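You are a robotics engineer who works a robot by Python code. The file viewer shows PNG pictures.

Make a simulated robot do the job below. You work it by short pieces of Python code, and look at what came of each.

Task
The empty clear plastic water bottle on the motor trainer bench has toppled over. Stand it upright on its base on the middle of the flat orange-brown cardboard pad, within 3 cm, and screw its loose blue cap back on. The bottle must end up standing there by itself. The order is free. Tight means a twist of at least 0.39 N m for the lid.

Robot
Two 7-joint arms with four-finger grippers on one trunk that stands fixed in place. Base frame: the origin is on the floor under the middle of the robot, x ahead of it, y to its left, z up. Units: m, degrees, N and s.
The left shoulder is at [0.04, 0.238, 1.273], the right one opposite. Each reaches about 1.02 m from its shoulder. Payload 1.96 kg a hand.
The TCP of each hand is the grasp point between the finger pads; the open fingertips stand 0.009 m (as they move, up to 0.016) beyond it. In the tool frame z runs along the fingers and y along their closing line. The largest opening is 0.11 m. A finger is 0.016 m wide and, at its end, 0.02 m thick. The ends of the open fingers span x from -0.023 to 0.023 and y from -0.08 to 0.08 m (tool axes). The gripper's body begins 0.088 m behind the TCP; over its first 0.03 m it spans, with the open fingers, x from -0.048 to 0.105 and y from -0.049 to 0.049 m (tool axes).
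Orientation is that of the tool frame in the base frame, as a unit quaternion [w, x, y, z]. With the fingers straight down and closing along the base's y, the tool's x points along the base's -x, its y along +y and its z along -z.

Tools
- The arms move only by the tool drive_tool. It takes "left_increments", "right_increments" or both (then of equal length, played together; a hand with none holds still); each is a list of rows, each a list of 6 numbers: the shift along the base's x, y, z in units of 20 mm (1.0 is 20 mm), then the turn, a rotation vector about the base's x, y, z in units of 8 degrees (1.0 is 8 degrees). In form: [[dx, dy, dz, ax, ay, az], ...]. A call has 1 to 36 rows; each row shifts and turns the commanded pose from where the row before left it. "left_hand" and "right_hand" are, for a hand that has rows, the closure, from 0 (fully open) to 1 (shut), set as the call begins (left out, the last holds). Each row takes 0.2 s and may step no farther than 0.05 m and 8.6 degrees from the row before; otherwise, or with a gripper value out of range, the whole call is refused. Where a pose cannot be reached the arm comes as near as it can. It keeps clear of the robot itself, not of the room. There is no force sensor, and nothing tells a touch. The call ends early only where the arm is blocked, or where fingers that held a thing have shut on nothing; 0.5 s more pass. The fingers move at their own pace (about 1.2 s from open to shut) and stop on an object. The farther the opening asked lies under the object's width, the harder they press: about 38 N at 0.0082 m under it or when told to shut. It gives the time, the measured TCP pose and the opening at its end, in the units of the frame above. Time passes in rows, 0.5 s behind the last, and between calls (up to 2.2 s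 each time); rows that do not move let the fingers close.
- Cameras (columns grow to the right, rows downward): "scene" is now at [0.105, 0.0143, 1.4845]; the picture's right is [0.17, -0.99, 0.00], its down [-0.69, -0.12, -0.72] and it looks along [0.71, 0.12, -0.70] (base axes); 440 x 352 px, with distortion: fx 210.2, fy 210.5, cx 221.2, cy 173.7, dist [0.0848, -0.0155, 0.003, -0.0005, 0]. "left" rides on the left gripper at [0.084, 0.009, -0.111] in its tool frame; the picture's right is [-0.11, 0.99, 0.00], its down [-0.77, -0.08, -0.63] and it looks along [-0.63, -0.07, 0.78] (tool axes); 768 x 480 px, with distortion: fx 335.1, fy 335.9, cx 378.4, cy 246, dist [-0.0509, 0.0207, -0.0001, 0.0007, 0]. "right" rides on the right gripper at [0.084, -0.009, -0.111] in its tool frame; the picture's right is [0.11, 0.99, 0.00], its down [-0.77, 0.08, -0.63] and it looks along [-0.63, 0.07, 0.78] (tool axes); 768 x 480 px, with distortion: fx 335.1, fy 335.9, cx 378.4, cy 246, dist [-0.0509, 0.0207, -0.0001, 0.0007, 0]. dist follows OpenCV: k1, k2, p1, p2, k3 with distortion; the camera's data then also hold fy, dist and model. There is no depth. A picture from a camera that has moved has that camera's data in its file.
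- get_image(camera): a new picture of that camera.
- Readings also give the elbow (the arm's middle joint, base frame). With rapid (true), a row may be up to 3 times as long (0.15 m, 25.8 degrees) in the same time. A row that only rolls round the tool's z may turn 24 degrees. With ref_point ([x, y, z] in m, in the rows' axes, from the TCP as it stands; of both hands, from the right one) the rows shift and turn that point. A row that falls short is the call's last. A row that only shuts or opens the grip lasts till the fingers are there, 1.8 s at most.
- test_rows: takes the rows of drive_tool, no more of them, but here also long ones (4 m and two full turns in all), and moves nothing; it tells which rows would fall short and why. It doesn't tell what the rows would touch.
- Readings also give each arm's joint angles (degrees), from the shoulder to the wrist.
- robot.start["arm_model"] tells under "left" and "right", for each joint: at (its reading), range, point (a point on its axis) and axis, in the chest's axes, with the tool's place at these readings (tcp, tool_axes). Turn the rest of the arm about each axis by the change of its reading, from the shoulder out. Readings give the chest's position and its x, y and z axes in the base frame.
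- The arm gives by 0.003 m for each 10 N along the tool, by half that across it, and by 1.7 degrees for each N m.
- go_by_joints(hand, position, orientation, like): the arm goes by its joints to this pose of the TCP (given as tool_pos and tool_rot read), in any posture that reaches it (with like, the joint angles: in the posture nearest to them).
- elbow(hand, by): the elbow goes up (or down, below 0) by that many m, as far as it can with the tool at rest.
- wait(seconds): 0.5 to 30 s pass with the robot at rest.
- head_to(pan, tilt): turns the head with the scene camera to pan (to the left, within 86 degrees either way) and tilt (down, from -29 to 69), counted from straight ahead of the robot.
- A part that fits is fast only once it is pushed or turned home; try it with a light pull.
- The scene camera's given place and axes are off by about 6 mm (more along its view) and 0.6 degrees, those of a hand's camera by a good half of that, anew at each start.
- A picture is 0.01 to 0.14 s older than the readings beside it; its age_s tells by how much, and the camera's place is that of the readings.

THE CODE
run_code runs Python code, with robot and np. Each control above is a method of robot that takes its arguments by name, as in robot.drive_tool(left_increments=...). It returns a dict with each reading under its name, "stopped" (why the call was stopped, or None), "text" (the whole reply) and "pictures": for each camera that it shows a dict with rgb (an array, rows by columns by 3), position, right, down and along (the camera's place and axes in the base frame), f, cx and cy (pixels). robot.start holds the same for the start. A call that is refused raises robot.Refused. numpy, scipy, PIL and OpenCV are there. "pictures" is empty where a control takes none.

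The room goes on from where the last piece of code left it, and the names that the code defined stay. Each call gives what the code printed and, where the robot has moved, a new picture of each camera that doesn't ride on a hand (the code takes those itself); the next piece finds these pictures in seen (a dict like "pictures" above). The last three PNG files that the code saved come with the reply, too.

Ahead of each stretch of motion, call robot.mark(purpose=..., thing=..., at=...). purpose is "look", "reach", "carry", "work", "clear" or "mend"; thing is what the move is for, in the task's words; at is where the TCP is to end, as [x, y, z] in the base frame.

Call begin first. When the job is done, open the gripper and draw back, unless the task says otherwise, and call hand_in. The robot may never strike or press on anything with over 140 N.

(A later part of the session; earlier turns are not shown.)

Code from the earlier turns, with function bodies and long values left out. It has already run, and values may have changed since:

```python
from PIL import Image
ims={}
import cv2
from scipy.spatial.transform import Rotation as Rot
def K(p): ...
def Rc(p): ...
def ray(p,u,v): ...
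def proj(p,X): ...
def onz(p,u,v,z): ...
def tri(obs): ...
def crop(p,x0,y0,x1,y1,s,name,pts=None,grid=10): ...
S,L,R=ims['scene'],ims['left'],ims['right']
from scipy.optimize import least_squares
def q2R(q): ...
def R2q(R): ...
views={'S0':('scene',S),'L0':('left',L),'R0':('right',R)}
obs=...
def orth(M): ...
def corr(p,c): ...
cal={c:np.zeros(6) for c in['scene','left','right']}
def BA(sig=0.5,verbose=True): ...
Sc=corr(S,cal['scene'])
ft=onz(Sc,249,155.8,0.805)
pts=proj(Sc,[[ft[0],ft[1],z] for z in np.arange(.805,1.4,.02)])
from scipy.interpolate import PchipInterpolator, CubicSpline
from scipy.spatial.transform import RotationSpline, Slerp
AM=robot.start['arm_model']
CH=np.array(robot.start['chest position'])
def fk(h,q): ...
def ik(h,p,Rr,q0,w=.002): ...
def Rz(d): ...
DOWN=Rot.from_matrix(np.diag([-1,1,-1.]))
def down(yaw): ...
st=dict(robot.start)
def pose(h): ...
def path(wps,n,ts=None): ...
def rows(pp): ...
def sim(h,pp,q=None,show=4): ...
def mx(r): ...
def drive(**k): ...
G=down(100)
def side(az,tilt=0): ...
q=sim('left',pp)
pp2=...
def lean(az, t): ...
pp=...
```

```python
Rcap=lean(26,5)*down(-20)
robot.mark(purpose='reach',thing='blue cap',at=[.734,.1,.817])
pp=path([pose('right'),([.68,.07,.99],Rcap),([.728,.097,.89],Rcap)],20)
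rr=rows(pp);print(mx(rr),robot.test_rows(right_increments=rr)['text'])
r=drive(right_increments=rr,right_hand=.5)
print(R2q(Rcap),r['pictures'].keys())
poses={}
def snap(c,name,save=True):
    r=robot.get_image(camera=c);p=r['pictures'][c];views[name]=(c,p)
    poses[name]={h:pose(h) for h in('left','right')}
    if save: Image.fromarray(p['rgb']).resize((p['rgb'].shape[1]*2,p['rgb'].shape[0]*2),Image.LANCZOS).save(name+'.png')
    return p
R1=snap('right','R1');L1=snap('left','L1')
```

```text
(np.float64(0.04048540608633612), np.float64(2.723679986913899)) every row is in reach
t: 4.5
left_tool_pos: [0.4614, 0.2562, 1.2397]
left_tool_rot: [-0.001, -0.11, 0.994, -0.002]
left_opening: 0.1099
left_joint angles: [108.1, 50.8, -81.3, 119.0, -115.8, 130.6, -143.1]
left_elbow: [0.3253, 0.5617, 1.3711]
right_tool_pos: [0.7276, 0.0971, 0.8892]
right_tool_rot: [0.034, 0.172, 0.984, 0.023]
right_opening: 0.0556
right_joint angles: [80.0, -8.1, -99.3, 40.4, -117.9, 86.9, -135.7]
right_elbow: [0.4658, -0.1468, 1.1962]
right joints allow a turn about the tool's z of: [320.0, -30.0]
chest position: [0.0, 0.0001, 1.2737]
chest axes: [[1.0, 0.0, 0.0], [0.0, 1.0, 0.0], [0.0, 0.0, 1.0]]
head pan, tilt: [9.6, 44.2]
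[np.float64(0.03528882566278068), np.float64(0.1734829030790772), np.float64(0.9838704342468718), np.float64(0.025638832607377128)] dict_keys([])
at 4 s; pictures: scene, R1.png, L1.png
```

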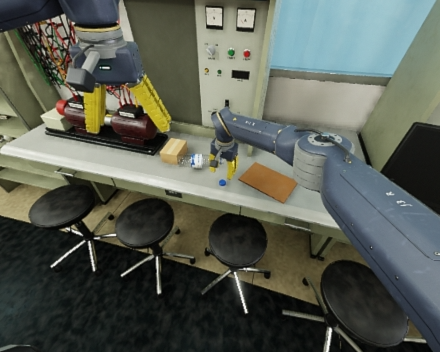

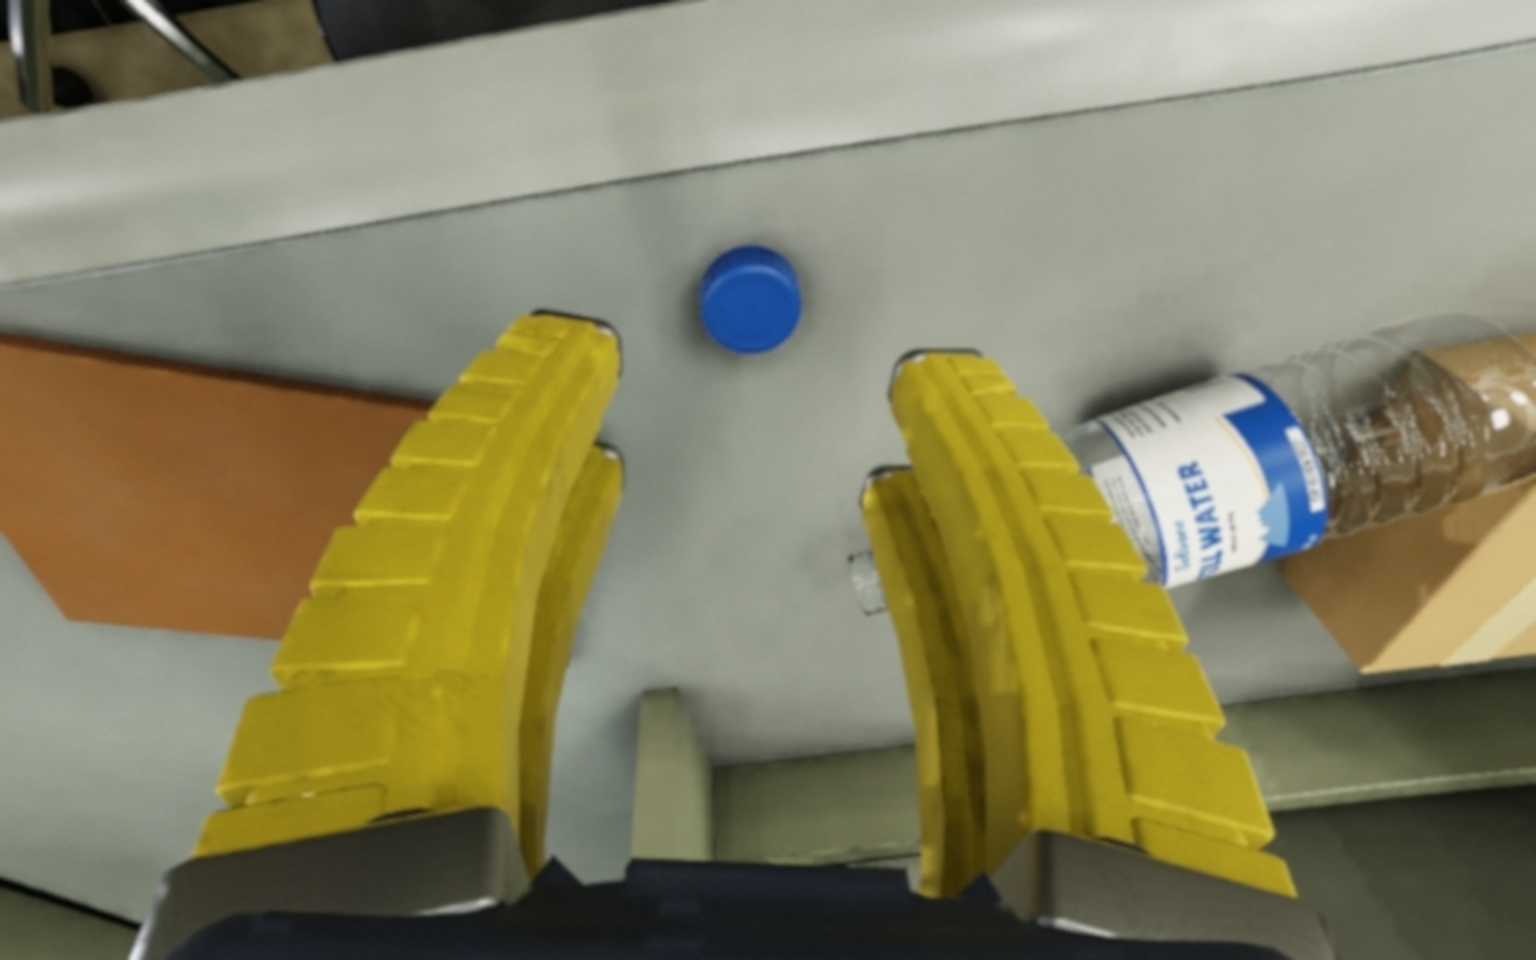

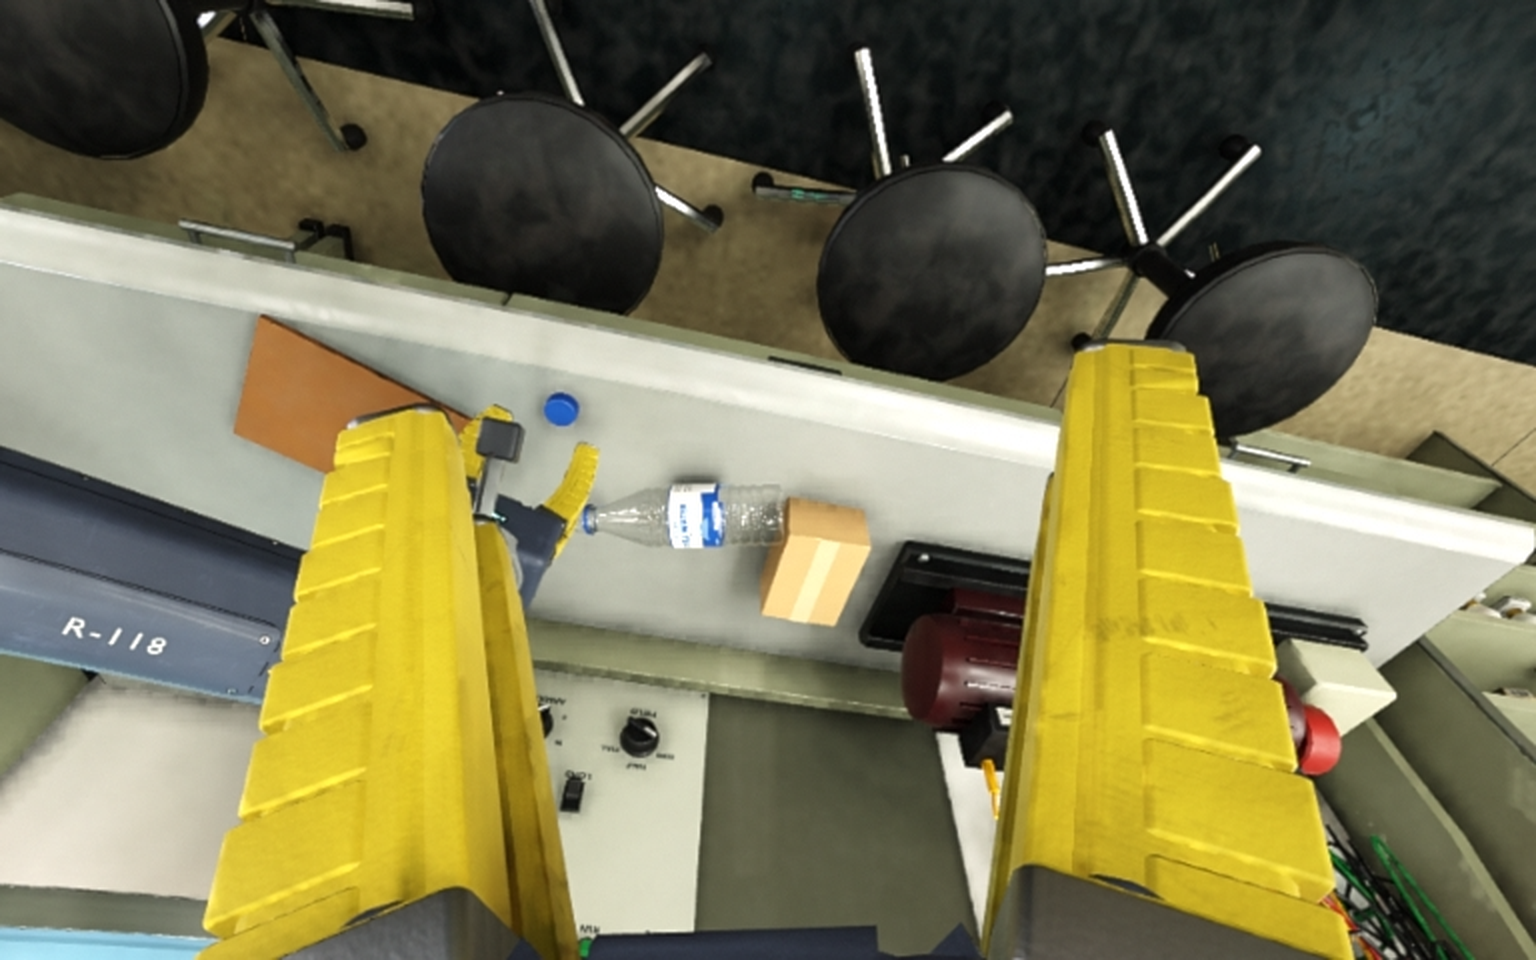

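```python
obs['cap']['R1']=(375,153.8)
obs['padD']['R1']=(33.2,309.3)
obs['boxFR']['R1']=(681.5,336.3)
obs['foot']['R1']=(329.5,344)
P=BA()
def cv(v): return corr(views[v][1],cal[views[v][0]])
p,Rr=pose('right')
tp=[p+Rr.apply([x,y,.015]) for x in(-.023,-.007,.007,.023) for y in(-.0278,.0278)]
crop(R1,250,105,510,265,5,'a.png',proj(cv('R1'),tp))
crop(R1,340,115,410,185,14,'b.png',proj(cv('R1'),P['cap']),grid=5)
crop(R1,500,130,768,350,5,'c.png')
```

```text
scene [12.4202 15.9957 -9.2886] [-0.2803  0.2373 -0.5986] sd [3.4177 3.4081 3.9763] [0.2127 0.2094 0.2347]
left [ 0.9259 -5.131  19.876 ] [ 0.6541  0.153  -0.7865] sd [1.7793 1.76   3.3079] [0.1788 0.1823 0.181 ]
right [15.0751 10.0286 -6.6712] [ 1.3524 -0.954  -1.8223] sd [1.6809 1.6971 3.0891] [0.0866 0.1313 0.183 ]
cap [0.7511 0.1017 0.7772] [2.4 1.7 3.8] {'S0': (0.1, -0.7), 'L0': (1.7, 2.1), 'R0': (-3.6, 2.6), 'R1': (-0.4, -1.9)}
ring [0.8427 0.1306 0.8168] [3.8 1.9 4.3] {'S0': (-0.7, 0.1), 'L0': (0.1, -0.8), 'R0': (-0.6, 0.9)}
padA [0.7738 0.0352 0.7819] [3.1 1.9 4. ] {'S0': (-0.6, -0.2), 'R0': (-0.5, 0.6), 'L0': (0.1, -0.6)}
padB [ 0.6799 -0.168   0.7765] [2.7 2.  3.9] {'S0': (-0.6, -1.2), 'R0': (-0.3, -0.6), 'L0': (0.1, -0.1)}
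padC [ 0.8166 -0.2387  0.7772] [3.6 2.3 4.3] {'S0': (-0.3, -0.8), 'R0': (0.5, -1.8), 'L0': (-0.3, 1.3)}
padD [ 0.7231 -0.049   0.9182] [2.  1.8 2.7] {'S0': (4.0, 5.1), 'R0': (6.8, -14.9), 'R1': (0.7, 4.2)}
boxNR [0.7993 0.3282 0.8537] [4.9 2.5 5.4] {'S0': (-0.5, 0.3), 'L0': (0.4, -2.3), 'R0': (-1.4, 3.0)}
boxFR [0.9123 0.312  0.8665] [4.6 2.4 3.8] {'S0': (0.1, -0.1), 'L0': (-2.4, 1.2), 'R0': (0.0, 4.9), 'R1': (0.2, -2.1)}
boxNL [0.8107 0.4108 0.8523] [10.7  5.1 11.6] {'S0': (0.2, -0.3), 'L0': (0.1, -0.1)}
boxFL [0.9247 0.397  0.8584] [14.2  5.2 12.1] {'S0': (-0.2, 0.4), 'L0': (-0.1, 0.2)}
boxNRb [0.8067 0.3314 0.7942] [ 8.3  3.  10.1] {'S0': (-0.1, 0.1), 'L0': (-0.0, 0.1)}
foot [0.9516 0.0007 0.7975] [3.2 2.  3.3] {'S0': (-1.0, -2.8), 'R0': (-0.3, 5.2), 'R1': (-1.1, -2.6)}
label [0.8174 0.2389 0.8213] [4.3 2.  4.9] {'S0': (-0.2, 0.2), 'L0': (0.3, -1.4), 'R0': (-0.8, 1.7)}
at 4 s; pictures: a.png, b.png, c.png
```

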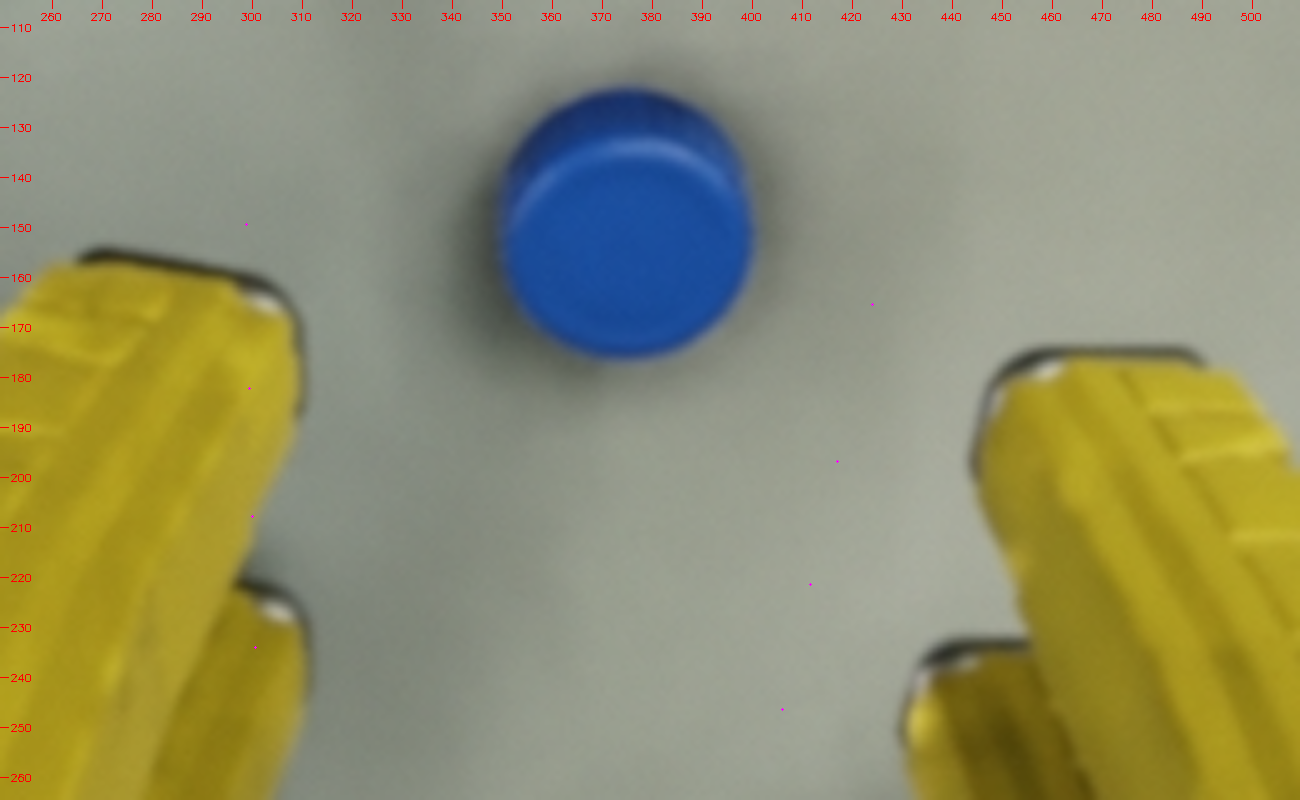

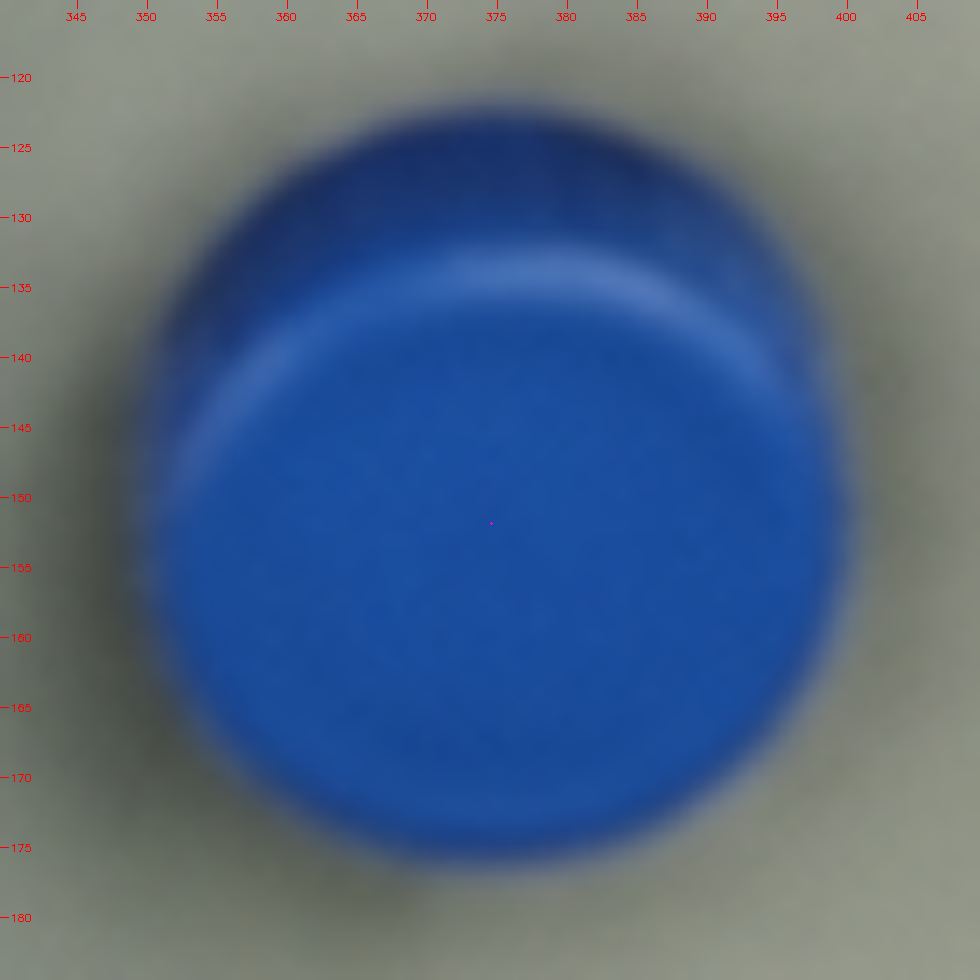

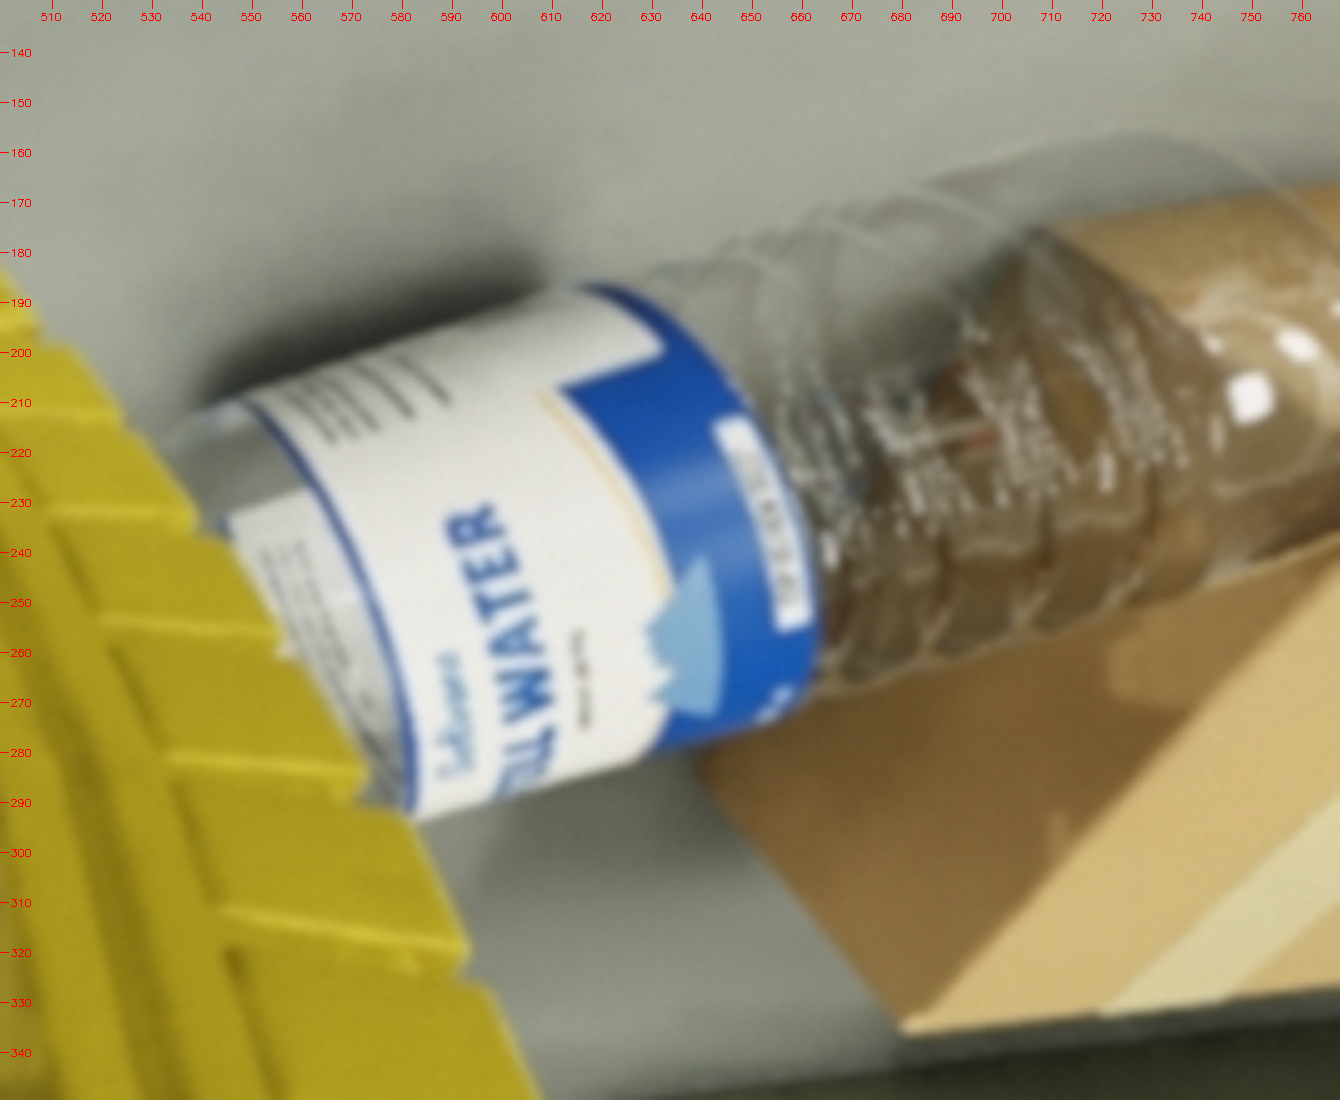

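```python
del obs['padD']['R1']; obs['padC']['R1']=(33.2,309.3)
obs['boxFR']['R1']=(680,336.3);obs['boxNRb']['R1']=(706,175.5)
obs['boxFRb']={'R1':(638.5,283),'R0':(451.3,329.5),'S0':(187.3,149)}
obs['lab1']={'R1':(611,207),'L0':(350,245.7),'R0':(451.5,300)}
obs.pop('label')
P=BA()
crop(R1,250,105,510,265,5,'a.png',proj(cv('R1'),tp))
crop(R1,0,280,80,340,10,'b.png',proj(cv('R1'),P['padC']))
crop(R1,300,260,460,400,7,'c.png',proj(cv('R1'),P['foot']))
```

```text
scene [ 4.2913  1.332  -3.898 ] [-0.4623  0.904  -0.3074] sd [3.4608 3.4401 3.8342] [0.2113 0.2086 0.2296]
left [-0.4293 -0.8855 -1.6829] [ 0.1009 -0.1499 -0.0679] sd [1.7391 1.7474 2.9777] [0.1723 0.1701 0.1762]
right [ 0.6603  0.2506 -0.4609] [-0.1532 -0.2062  0.3354] sd [1.598  1.6917 2.8901] [0.0793 0.1236 0.1828]
cap [0.7333 0.0965 0.8081] [2.4 1.6 3.6] {'S0': (0.1, 0.2), 'L0': (-0.0, -0.2), 'R0': (0.3, -0.1), 'R1': (0.0, 0.1)}
ring [0.8444 0.1227 0.8326] [3.7 1.7 4. ] {'S0': (0.2, -0.0), 'L0': (0.0, -0.0), 'R0': (0.0, 0.0)}
padA [0.7681 0.0297 0.8032] [2.9 1.7 3.6] {'S0': (0.2, 0.1), 'R0': (0.1, -0.0), 'L0': (0.0, 0.1)}
padB [ 0.6639 -0.1638  0.8071] [2.1 1.8 3.1] {'S0': (-0.1, -0.3), 'R0': (-0.1, 0.0), 'L0': (0.0, -0.1)}
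padC [ 0.7943 -0.2333  0.8088] [1.9 1.8 2.6] {'S0': (0.2, -0.1), 'R0': (0.0, 0.4), 'L0': (-0.1, 0.2), 'R1': (-0.0, -0.2)}
padD [ 0.899  -0.0409  0.8062] [14.3  2.3 12.9] {'S0': (0.0, 0.1), 'R0': (0.0, 0.0)}
boxNR [0.8121 0.3247 0.8635] [4.6 2.5 4.9] {'S0': (-0.4, -0.4), 'L0': (0.0, -0.4), 'R0': (-0.3, 0.2)}
boxFR [0.9425 0.314  0.8574] [4.5 2.4 3.6] {'S0': (0.4, 0.0), 'L0': (-0.0, 0.2), 'R0': (-0.5, 0.1), 'R1': (0.2, -0.2)}
boxNL [0.8332 0.4144 0.8482] [11.2  5.2 11.8] {'S0': (0.0, -0.0), 'L0': (0.0, -0.0)}
boxFL [0.9552 0.3991 0.8534] [15.   5.3 12.5] {'S0': (0.0, -0.1), 'L0': (0.0, -0.0)}
boxNRb [0.8195 0.329  0.7974] [3.6 2.6 4.1] {'S0': (-0.1, 0.5), 'L0': (-0.1, 0.2), 'R1': (0.0, -0.0)}
foot [ 0.945 -0.009  0.799] [3.1 1.8 3.1] {'S0': (-0.1, -0.1), 'R0': (-0.0, -0.1), 'R1': (-0.0, 0.0)}
boxFRb [0.946  0.317  0.7949] [7.5 4.7 5.6] {'R1': (-0.0, 0.1), 'R0': (0.0, -0.2), 'S0': (-0.3, 0.2)}
lab1 [0.7951 0.2358 0.8339] [3.3 2.  3.8] {'R1': (0.0, 0.0), 'L0': (-0.0, 0.1), 'R0': (0.1, -0.3)}
at 4 s; pictures: a.png, b.png, c.png
```

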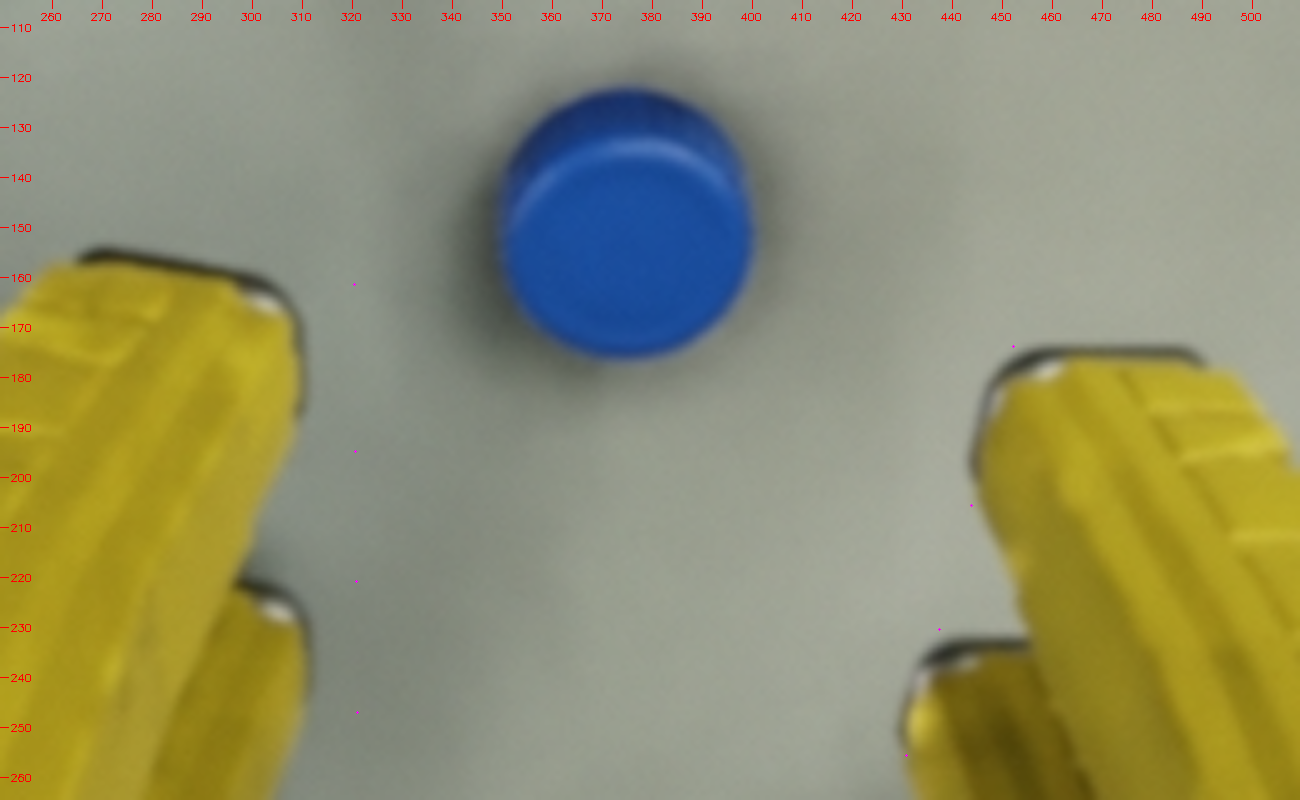

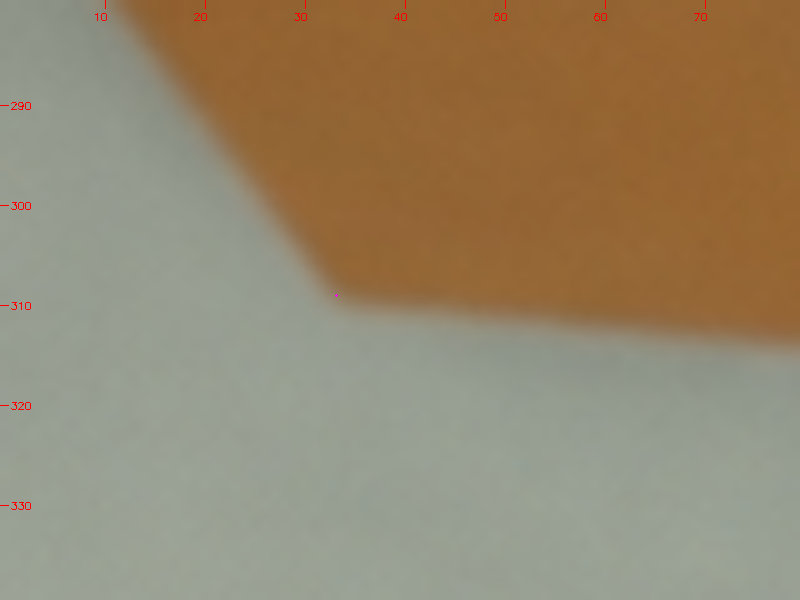

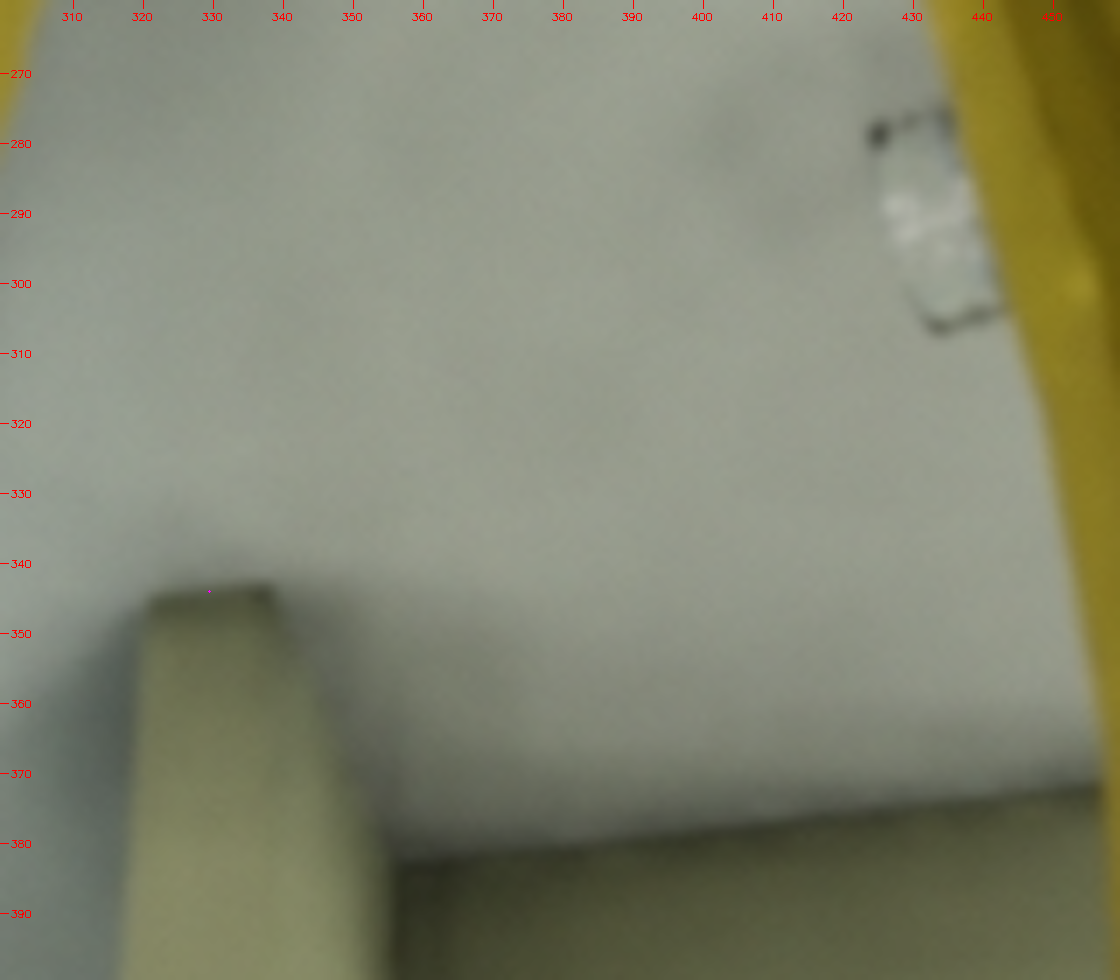

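```python
s0=robot.start
for v in('S0','L0','R0'): poses[v]={h:(np.array(s0[h+'_tool_pos']),q2R(s0[h+'_tool_rot'])) for h in('left','right')}
def intool(v):
    c,p=views[v];t,Rr=poses[v][c];q=dict(p);q['position']=Rr.inv().apply(p['position']-t)
    for k in('right','down','along'): q[k]=Rr.inv().apply(p[k])
    return q
for v in('R0','R1','L0','L1'):
    q=intool(v);print(v,q['position'],q['right'],q['down'],q['along'])
def side_by_side(p,b1,b2,s,name,grid=10):
    crop(p,*b1,s,'/tmp/t1.png',grid=grid);crop(p,*b2,s,'/tmp/t2.png',grid=grid)
    Image.fromarray(np.hstack([np.array(Image.open('/tmp/t1.png')),np.array(Image.open('/tmp/t2.png'))])).save(name)
side_by_side(R1,(90,140,320,440),(420,150,650,450),3,'a.png',20)
side_by_side(R,(140,145,250,255),(500,175,610,285),7,'b.png')
side_by_side(L,(150,185,260,295),(510,155,620,265),7,'c.png')
for n in 'abc': Image.open(n+'.png').save(n+'.png')
```

```text
R0 [ 0.0854 -0.0075 -0.1112] [ 0.1089  0.9941 -0.0014] [-0.7727  0.0838 -0.6292] [-0.6253  0.0697  0.7773]
R1 [ 0.0852 -0.0108 -0.1134] [ 0.1083  0.994  -0.0001] [-0.7714  0.084  -0.6308] [-0.627   0.0684  0.7759]
L0 [ 0.0848  0.0093 -0.1093] [-0.1055  0.9944 -0.0027] [-0.7714 -0.0835 -0.6308] [-0.6274 -0.0645  0.7759]
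L1 [ 0.0847  0.0092 -0.1093] [-0.1056  0.9945 -0.0029] [-0.7714 -0.0837 -0.6308] [-0.6274 -0.0644  0.7759]
at 4 s; pictures: a.png, b.png, c.png
```

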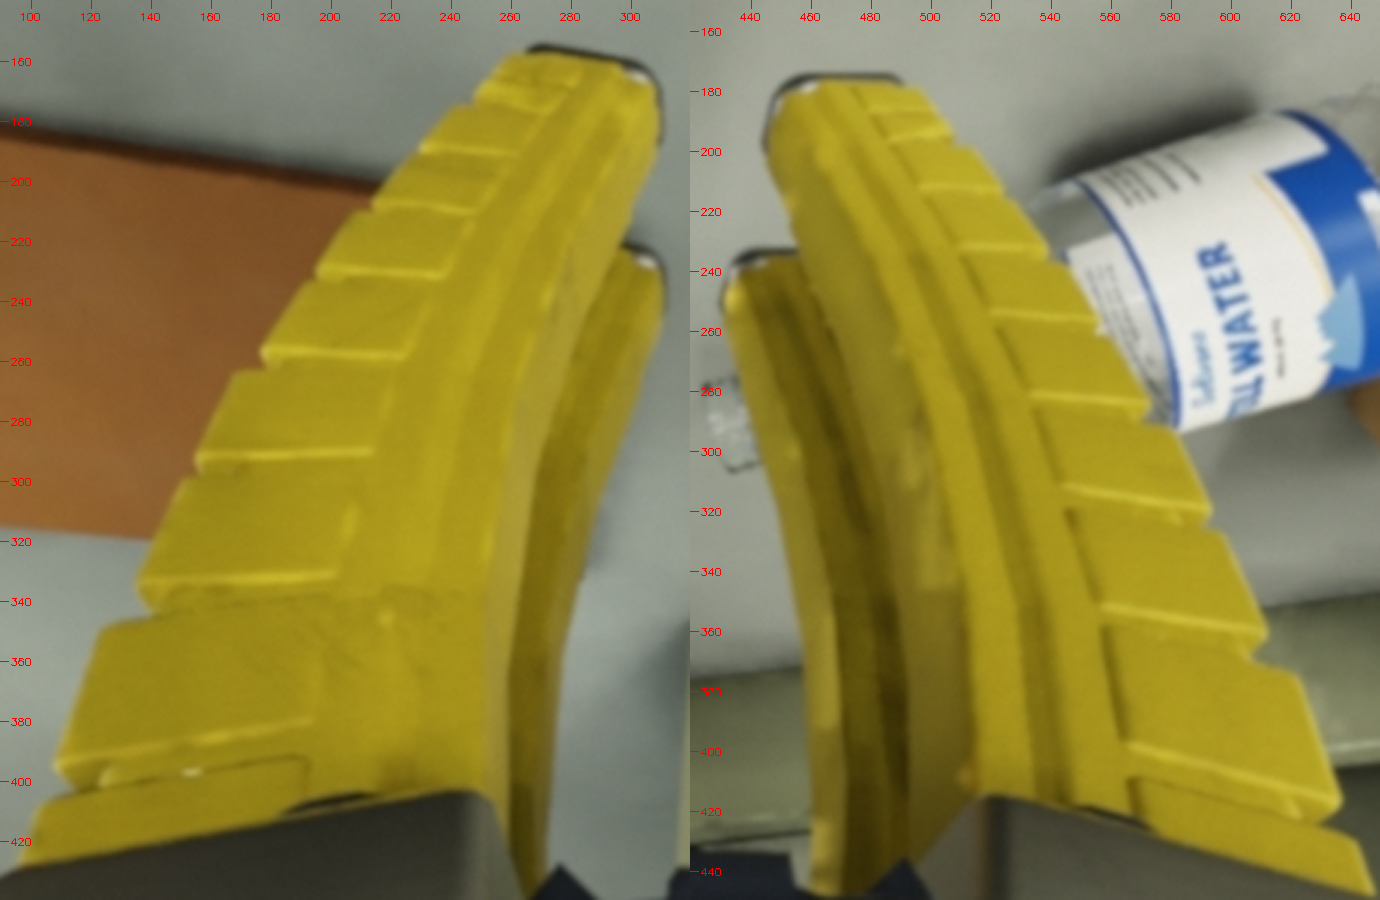

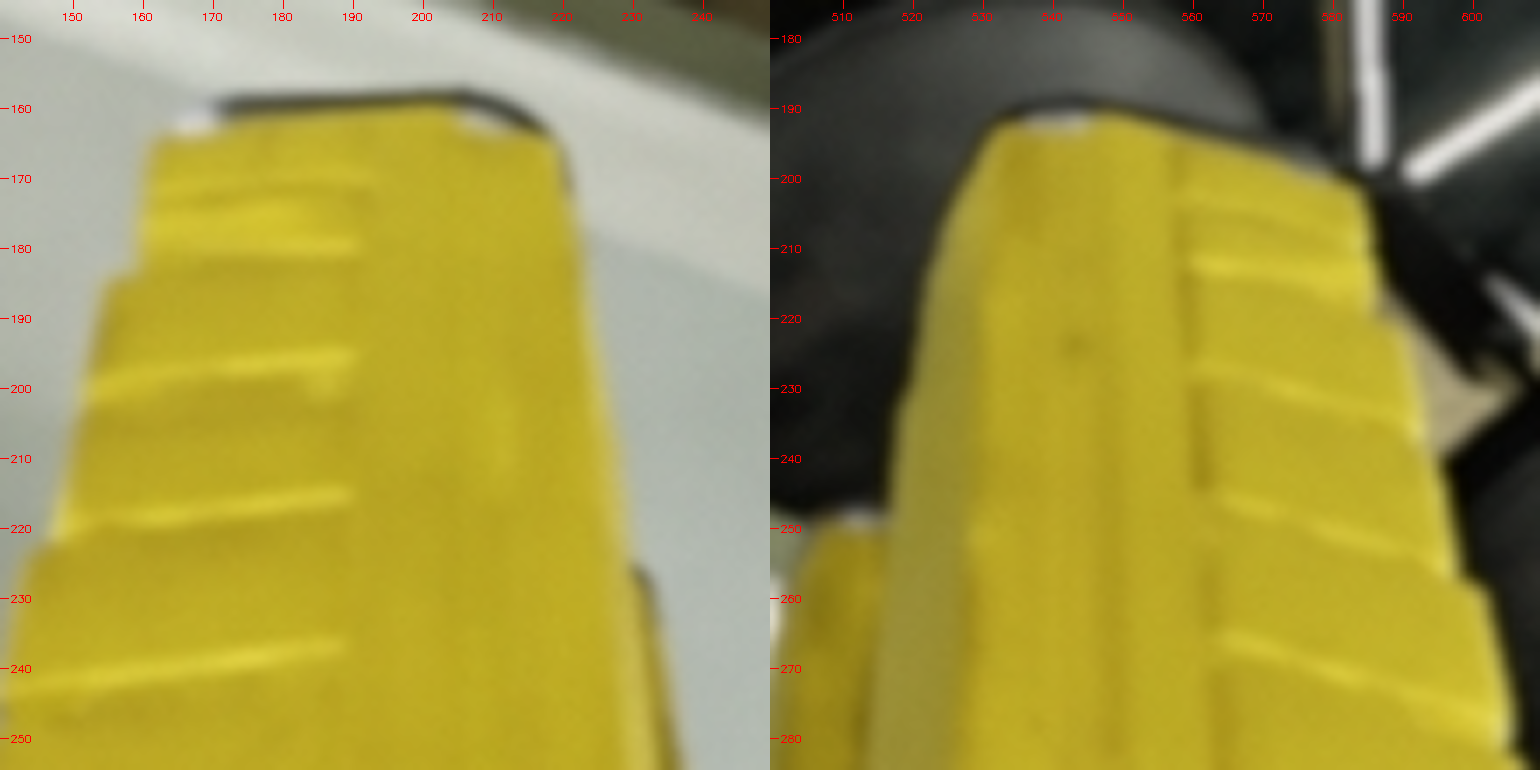

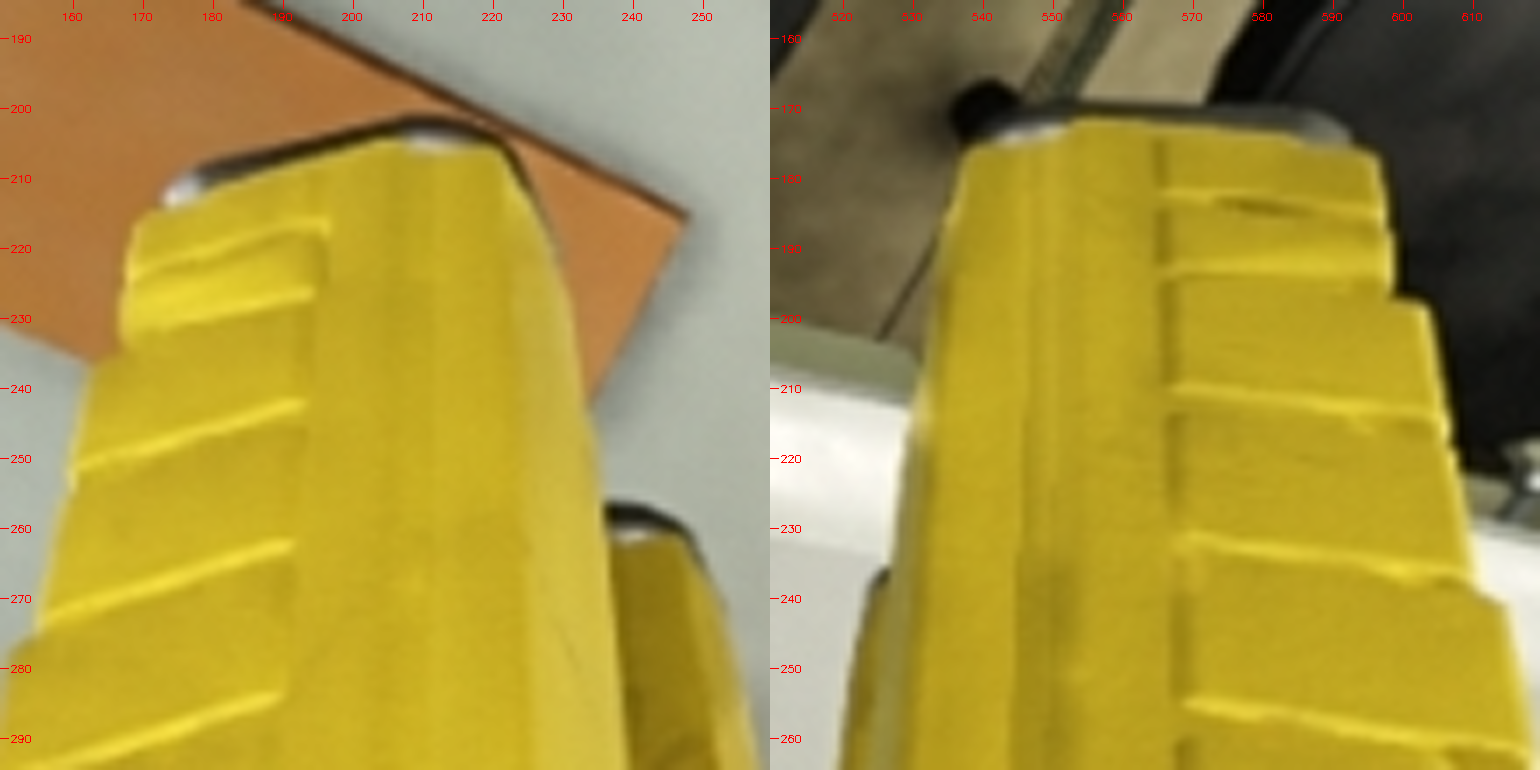

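```python
MN={'right':(np.array([.084,-.009,-.111]),orth(np.array([[.107,.994,0],[-.772,.0838,-.630],[-.6265,.067,.7765]]).T)),
    'left':(np.array([.084,.009,-.111]),orth(np.array([[-.107,.994,0],[-.772,-.0838,-.630],[-.6265,-.067,.7765]]).T))}
def mk(p,pos,M):
    q=dict(p);q['position']=pos;q['right'],q['down'],q['along']=M.T;return q
def toolcam(c,cc=None):
    cc=cal[c] if cc is None else cc
    t,M=MN[c];return mk(ims[c],t+M@cc[:3],M@Rot.from_rotvec(cc[3:]).as_matrix())
dv={}
MODE=0.
def vpose(v):
    c,p=views[v];t,Rr=poses[v][c]
    R2=Rot.from_matrix(orth(Rc(p))@MN[c][1].T);t2=p['position']-R2.apply(MN[c][0])
    return t+(t2-t)*MODE,Rot.from_rotvec((R2*Rr.inv()).as_rotvec()*MODE)*Rr
def cv(v,cc=None,d=None):
    c,p=views[v];cc=cal[c] if cc is None else cc
    if c=='scene': return corr(p,cc)
    d=dv.get(v,np.zeros(6)) if d is None else d
    t,Rr=vpose(v);t=t+d[:3];Rr=Rot.from_rotvec(d[3:])*Rr;q=toolcam(c,cc)
    return mk(p,t+Rr.apply(q['position']),Rr.as_matrix()@Rc(q))
# symmetric pairs in tool frame: (x prior, sd, {cam:(uv of -y, uv of +y)})
sym=[(.024,.002,{'right':a,'left':b}) for a,b in zip(
 [((191,179.5),(559.5,211.8)),((190,195),(560,226.7)),((190,215),(563.5,245.5)),((189,236.7),(564,265.3))],
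 [((194.5,226),(566,193.3)),((193.3,242),(567,210)),((191.5,262.3),(567,231.5)),((190,284),(569,254.8))])]
sym+=[(.025,.004,{'right':a}) for a in[((177,257),(573,285)),((155,293),(593.5,320)),((135.5,335),(612,361)),((107.5,395),(637,416)),((195,230),(556,257))]]
sym+=[(.012,.004,{'right':((310.5,182),(443.7,195))}),(-.016,.004,{'right':((311.5,240),(429.7,250))})]
level=[['padA','padB','padC','padD'],['foot','boxNRb','boxFRb'],['boxNR','boxFR','boxNL','boxFL']]
dzs=[('cap','foot',.0125,.0015),('padA','foot',.004,.0015)]
def BA(sig=0.5,verbose=True):
    names=[n for n in obs if len(obs[n])>1]
    X0=[tri([(cv(v),*uv) for v,uv in obs[n].items()])[0] for n in names]
    cams=['scene','left','right']; used=sorted({v for n in names for v in obs[n]}); hv=[v for v in used if views[v][0]!='scene']
    pr=np.array([.004,.004,.007]+[np.radians(.5)]*3+([.002,.002,.0035]+[np.radians(.3)]*3)*2)
    pv=np.array([.0008]*3+[np.radians(.1)]*3)
    Y0=[]
    for x,sd,o in sym:
        c=list(o)[0];a,d=ray(toolcam(c),*o[c][1]);Y0.append(a+d*(x-a[0])/d[0])
    i1=18+6*len(hv);i2=i1+3*len(names)
    def f(x):
        cs={c:x[6*i:6*i+6] for i,c in enumerate(cams)};D=dict(zip(hv,x[18:i1].reshape(-1,6)))
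        V={v:cv(v,cs[views[v][0]],D.get(v)) for v in used};X=dict(zip(names,x[i1:i2].reshape(-1,3)))
        r=[x[:18]/pr,(x[18:i1].reshape(-1,6)/pv).ravel()]
        for v in used:
            ns=[n for n in names if v in obs[n]]
            r.append(((proj(V[v],[X[n] for n in ns])-[obs[n][v] for n in ns])/sig).ravel())
        T={c:toolcam(c,cs[c]) for c in cams[1:]}
        for (xp,sd,o),Y in zip(sym,x[i2:].reshape(-1,3)):
            r.append([(Y[0]-xp)/sd])
            for c in o: r.append((proj(T[c],[Y*[1,-1,1],Y])-o[c]).ravel()/1.2)
        for g in level:
            z=np.array([X[n][2] for n in g]);r.append((z-z.mean())/.0005)
        for a,b,d,sd in dzs: r.append([(X[a][2]-X[b][2]-d)/sd])
        return np.concatenate(r)
    s=least_squares(f,np.r_[np.zeros(i1),np.ravel(X0),np.ravel(Y0)],x_scale=.01,loss='soft_l1',f_scale=2)
    C=np.linalg.inv(s.jac.T@s.jac); sd=np.sqrt(np.diag(C));print('cost',s.cost)
    for i,c in enumerate(cams):
        cal[c]=s.x[6*i:6*i+6]; print(c,np.round(cal[c][:3]*1e3,1),np.round(np.degrees(cal[c][3:]),2),'sd',np.round(sd[6*i:6*i+3]*1e3,1),np.round(np.degrees(sd[6*i+3:6*i+6]),2))
    for v,d in zip(hv,s.x[18:i1].reshape(-1,6)):
        dv[v]=d
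        if verbose: print(v,np.round(d[:3]*1e3,1),np.round(np.degrees(d[3:]),2))
    P={}
    for i,n in enumerate(names):
        P[n]=s.x[i1+3*i:i1+3+3*i]
        if verbose or n in('cap','foot'): print(n,P[n],np.round(sd[i1+3*i:i1+3+3*i]*1e3,1),{v:tuple(np.round(proj(cv(v),P[n])[0]-uv,1).tolist()) for v,uv in obs[n].items()})
    return P
MODE=1.;P=BA(verbose=False)
t,Rr=vpose('R1');print('cap in tool',(Rot.from_rotvec(dv['R1'][3:])*Rr).inv().apply(P['cap']-t-dv['R1'][:3]))
MODE=0.;P=BA()
t,Rr=vpose('R1');print('cap in tool',(Rot.from_rotvec(dv['R1'][3:])*Rr).inv().apply(P['cap']-t-dv['R1'][:3]))
def blue_contour(p,box,frac=.5):
    x0,y0,x1,y1=box;a=p['rgb'][y0:y1,x0:x1].astype(np.float32)
    a=cv2.resize(a,None,fx=8,fy=8,interpolation=cv2.INTER_CUBIC)
    b=(a[...,2]-a[...,0])/(a[...,2]+a[...,0]+1)
    m=(b>.25).astype(np.uint8);c=max(cv2.findContours(m,cv2.RETR_EXTERNAL,cv2.CHAIN_APPROX_NONE)[0],key=len)[:,0]
    return (c+.5)/8-.5+[x0,y0]
th=np.linspace(0,2*np.pi,120,endpoint=False)
def circ(c,r,ax=(0,0,1),n=120):
    ax=np.array(ax,float);ax/=np.linalg.norm(ax);u=np.cross(ax,[.3,.9,.1]);u/=np.linalg.norm(u);w=np.cross(ax,u)
    th=np.linspace(0,2*np.pi,n,endpoint=False)
    return np.array(c)+r*(np.outer(np.cos(th),u)+np.outer(np.sin(th),w))
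def cappts(c,r,h,ax=np.array([0,0,1.])): return np.vstack([circ(c,r-.001,ax),circ(c-ax*.001,r,ax),circ(c-ax*h,r,ax)])
DIR=np.c_[np.cos(th),np.sin(th)]
ct=blue_contour(R1,(340,112,412,186));V=cv('R1')
def f(x): return (proj(V,cappts(np.r_[x[:2],P['cap'][2]],x[2],x[3]))@DIR.T).max(0)-(ct@DIR.T).max(0)
s=least_squares(f,[.733,.097,.015,.012],x_scale=.01);print(s.x,s.fun.std())
```

```text
cost 20.004871218089125
scene [ 2.9  0.4 -3.7] [-0.39  0.87 -0.2 ] sd [3.9 3.5 3.6] [0.22 0.23 0.19]
left [-0.6 -3.  -0.3] [-0.19 -0.07 -0.08] sd [0.4 1.8 2.3] [0.15 0.14 0.1 ]
right [ 1.2  2.  -1.2] [-0.16  0.07  0.44] sd [0.3 1.7 2.3] [0.14 0.13 0.07]
cap [0.7322 0.0986 0.8131] [2.2 0.9 2.9] {'S0': (0.1, 0.0), 'L0': (-0.2, -0.1), 'R0': (0.5, 0.3), 'R1': (-0.1, 0.0)}
foot [ 0.9441 -0.006   0.8017] [2.8 1.4 2.7] {'S0': (-0.2, -0.0), 'R0': (0.3, 0.0), 'R1': (-0.1, 0.1)}
cap in tool [-0.001  -0.0002  0.0786]
cost 17.9539278547527
scene [ 3.2  0.3 -3.6] [-0.4   0.83 -0.21] sd [4.  3.5 3.6] [0.22 0.23 0.19]
left [-1.4 -2.4  0.7] [-0.13  0.25 -0.07] sd [0.4 1.7 2.3] [0.14 0.15 0.1 ]
right [ 0.9  2.6 -0.1] [-0.07  0.21  0.42] sd [0.3 1.6 2.3] [0.14 0.13 0.07]
L0 [0.  0.2 0. ] [ 0.05 -0.02 -0.  ]
R0 [ 0.1 -0.2 -0.1] [-0.06  0.01 -0.03]
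R1 [-0.1  0.1  0.1] [ 0.05 -0.04  0.02]
cap [0.7357 0.0993 0.8093] [2.1 0.9 2.9] {'S0': (0.1, 0.0), 'L0': (-0.1, -0.1), 'R0': (0.6, 0.2), 'R1': (-0.1, 0.1)}
ring [0.8477 0.1253 0.8321] [3.3 1.3 3.6] {'S0': (0.2, -0.0), 'L0': (0.1, -0.0), 'R0': (0.1, 0.0)}
padA [0.7705 0.0324 0.8037] [2.2 1.2 2.6] {'S0': (0.2, 0.0), 'R0': (0.3, 0.1), 'L0': (-0.2, 0.0)}
padB [ 0.6685 -0.1621  0.804 ] [2.  1.3 2.6] {'S0': (-0.1, -0.3), 'R0': (-0.2, -0.0), 'L0': (0.1, -0.1)}
padC [ 0.8001 -0.2326  0.8042] [2.  1.5 2.6] {'S0': (0.2, 0.1), 'R0': (-0.3, 0.1), 'L0': (0.1, 0.0), 'R1': (0.1, -0.2)}
padD [ 0.9038 -0.0384  0.804 ] [2.9 1.6 2.7] {'S0': (-0.0, 0.1), 'R0': (-0.0, 0.0)}
boxNR [0.8195 0.3291 0.8588] [2.8 1.5 2.9] {'S0': (-0.2, -0.2), 'L0': (0.6, -0.2), 'R0': (-1.1, -0.2)}
boxFR [0.9444 0.3163 0.8585] [3.1 1.6 2.8] {'S0': (0.4, 0.1), 'L0': (-0.2, 0.1), 'R0': (-0.4, 0.1), 'R1': (0.2, -0.1)}
boxNL [0.8266 0.4134 0.8586] [3.  1.7 2.9] {'S0': (-0.2, -0.3), 'L0': (-0.1, -0.1)}
boxFL [0.9529 0.4005 0.8586] [3.5 1.8 2.9] {'S0': (-0.1, -0.1), 'L0': (-0.0, -0.0)}
boxNRb [0.8225 0.3321 0.7979] [2.4 1.6 2.7] {'S0': (-0.0, 0.4), 'L0': (0.1, 0.3), 'R1': (-0.1, -0.1)}
foot [ 0.9484 -0.0055  0.7978] [2.7 1.4 2.7] {'S0': (-0.3, 0.0), 'R0': (0.3, -0.0), 'R1': (-0.2, 0.2)}
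boxFRb [0.9455 0.3181 0.7978] [2.9 1.8 2.7] {'R1': (-0.0, 0.2), 'R0': (0.2, -0.2), 'S0': (-0.1, 0.3)}
lab1 [0.7981 0.2383 0.8342] [2.6 1.4 2.9] {'R1': (0.0, -0.0), 'L0': (-0.0, 0.2), 'R0': (0.0, -0.2)}
cap in tool [-0.0023  0.0001  0.0804]
[0.7364 0.0992 0.0156 0.0108] 0.1977978762152154
at 4 s; pictures: none, as the robot has not moved
```

```python
def rect(c,rgb,xp,name,yr=(-.09,.09),zr=(-.06,.03),s=8000):
    q=toolcam(c);ys=np.arange(yr[0],yr[1],1/s);zs=np.arange(zr[0],zr[1],1/s);Y,Z=np.meshgrid(ys,zs)
    X=np.c_[np.full(Y.size,xp),Y.ravel(),Z.ravel()];Xc=(X-q['position'])@Rc(q);x=Xc[:,0]/Xc[:,2];y=Xc[:,1]/Xc[:,2];r2=x*x+y*y;k=q['dist']
    g=1+k[0]*r2+k[1]*r2*r2;u=(x*g+2*k[2]*x*y+k[3]*(r2+2*x*x))*q['f']+q['cx'];v=(y*g+k[2]*(r2+2*y*y)+2*k[3]*x*y)*q['fy']+q['cy']
    im=cv2.remap(rgb,u.reshape(Y.shape).astype(np.float32),v.reshape(Y.shape).astype(np.float32),cv2.INTER_CUBIC)
    for z in np.arange(np.ceil(zr[0]*100),zr[1]*100):
        j=int((z/100-zr[0])*s);cv2.line(im,(0,j),(im.shape[1],j),(255,0,0),1);cv2.putText(im,str(int(z*10)),(2,j-2),0,.4,(255,0,0),1)
    for y in np.arange(np.ceil(yr[0]*100),yr[1]*100):
        j=int((y/100-yr[0])*s);cv2.line(im,(j,0),(j,im.shape[0]),(255,0,0),1);cv2.putText(im,str(int(y*10)),(j+2,12),0,.4,(255,0,0),1)
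    Image.fromarray(im).save(name)
rect('right',R1['rgb'],.023,'a.png');rect('right',R['rgb'],.023,'b.png')
crop(L1,220,190,320,300,10,'c.png')
```

```text
at 4 s; pictures: a.png, b.png, c.png
```

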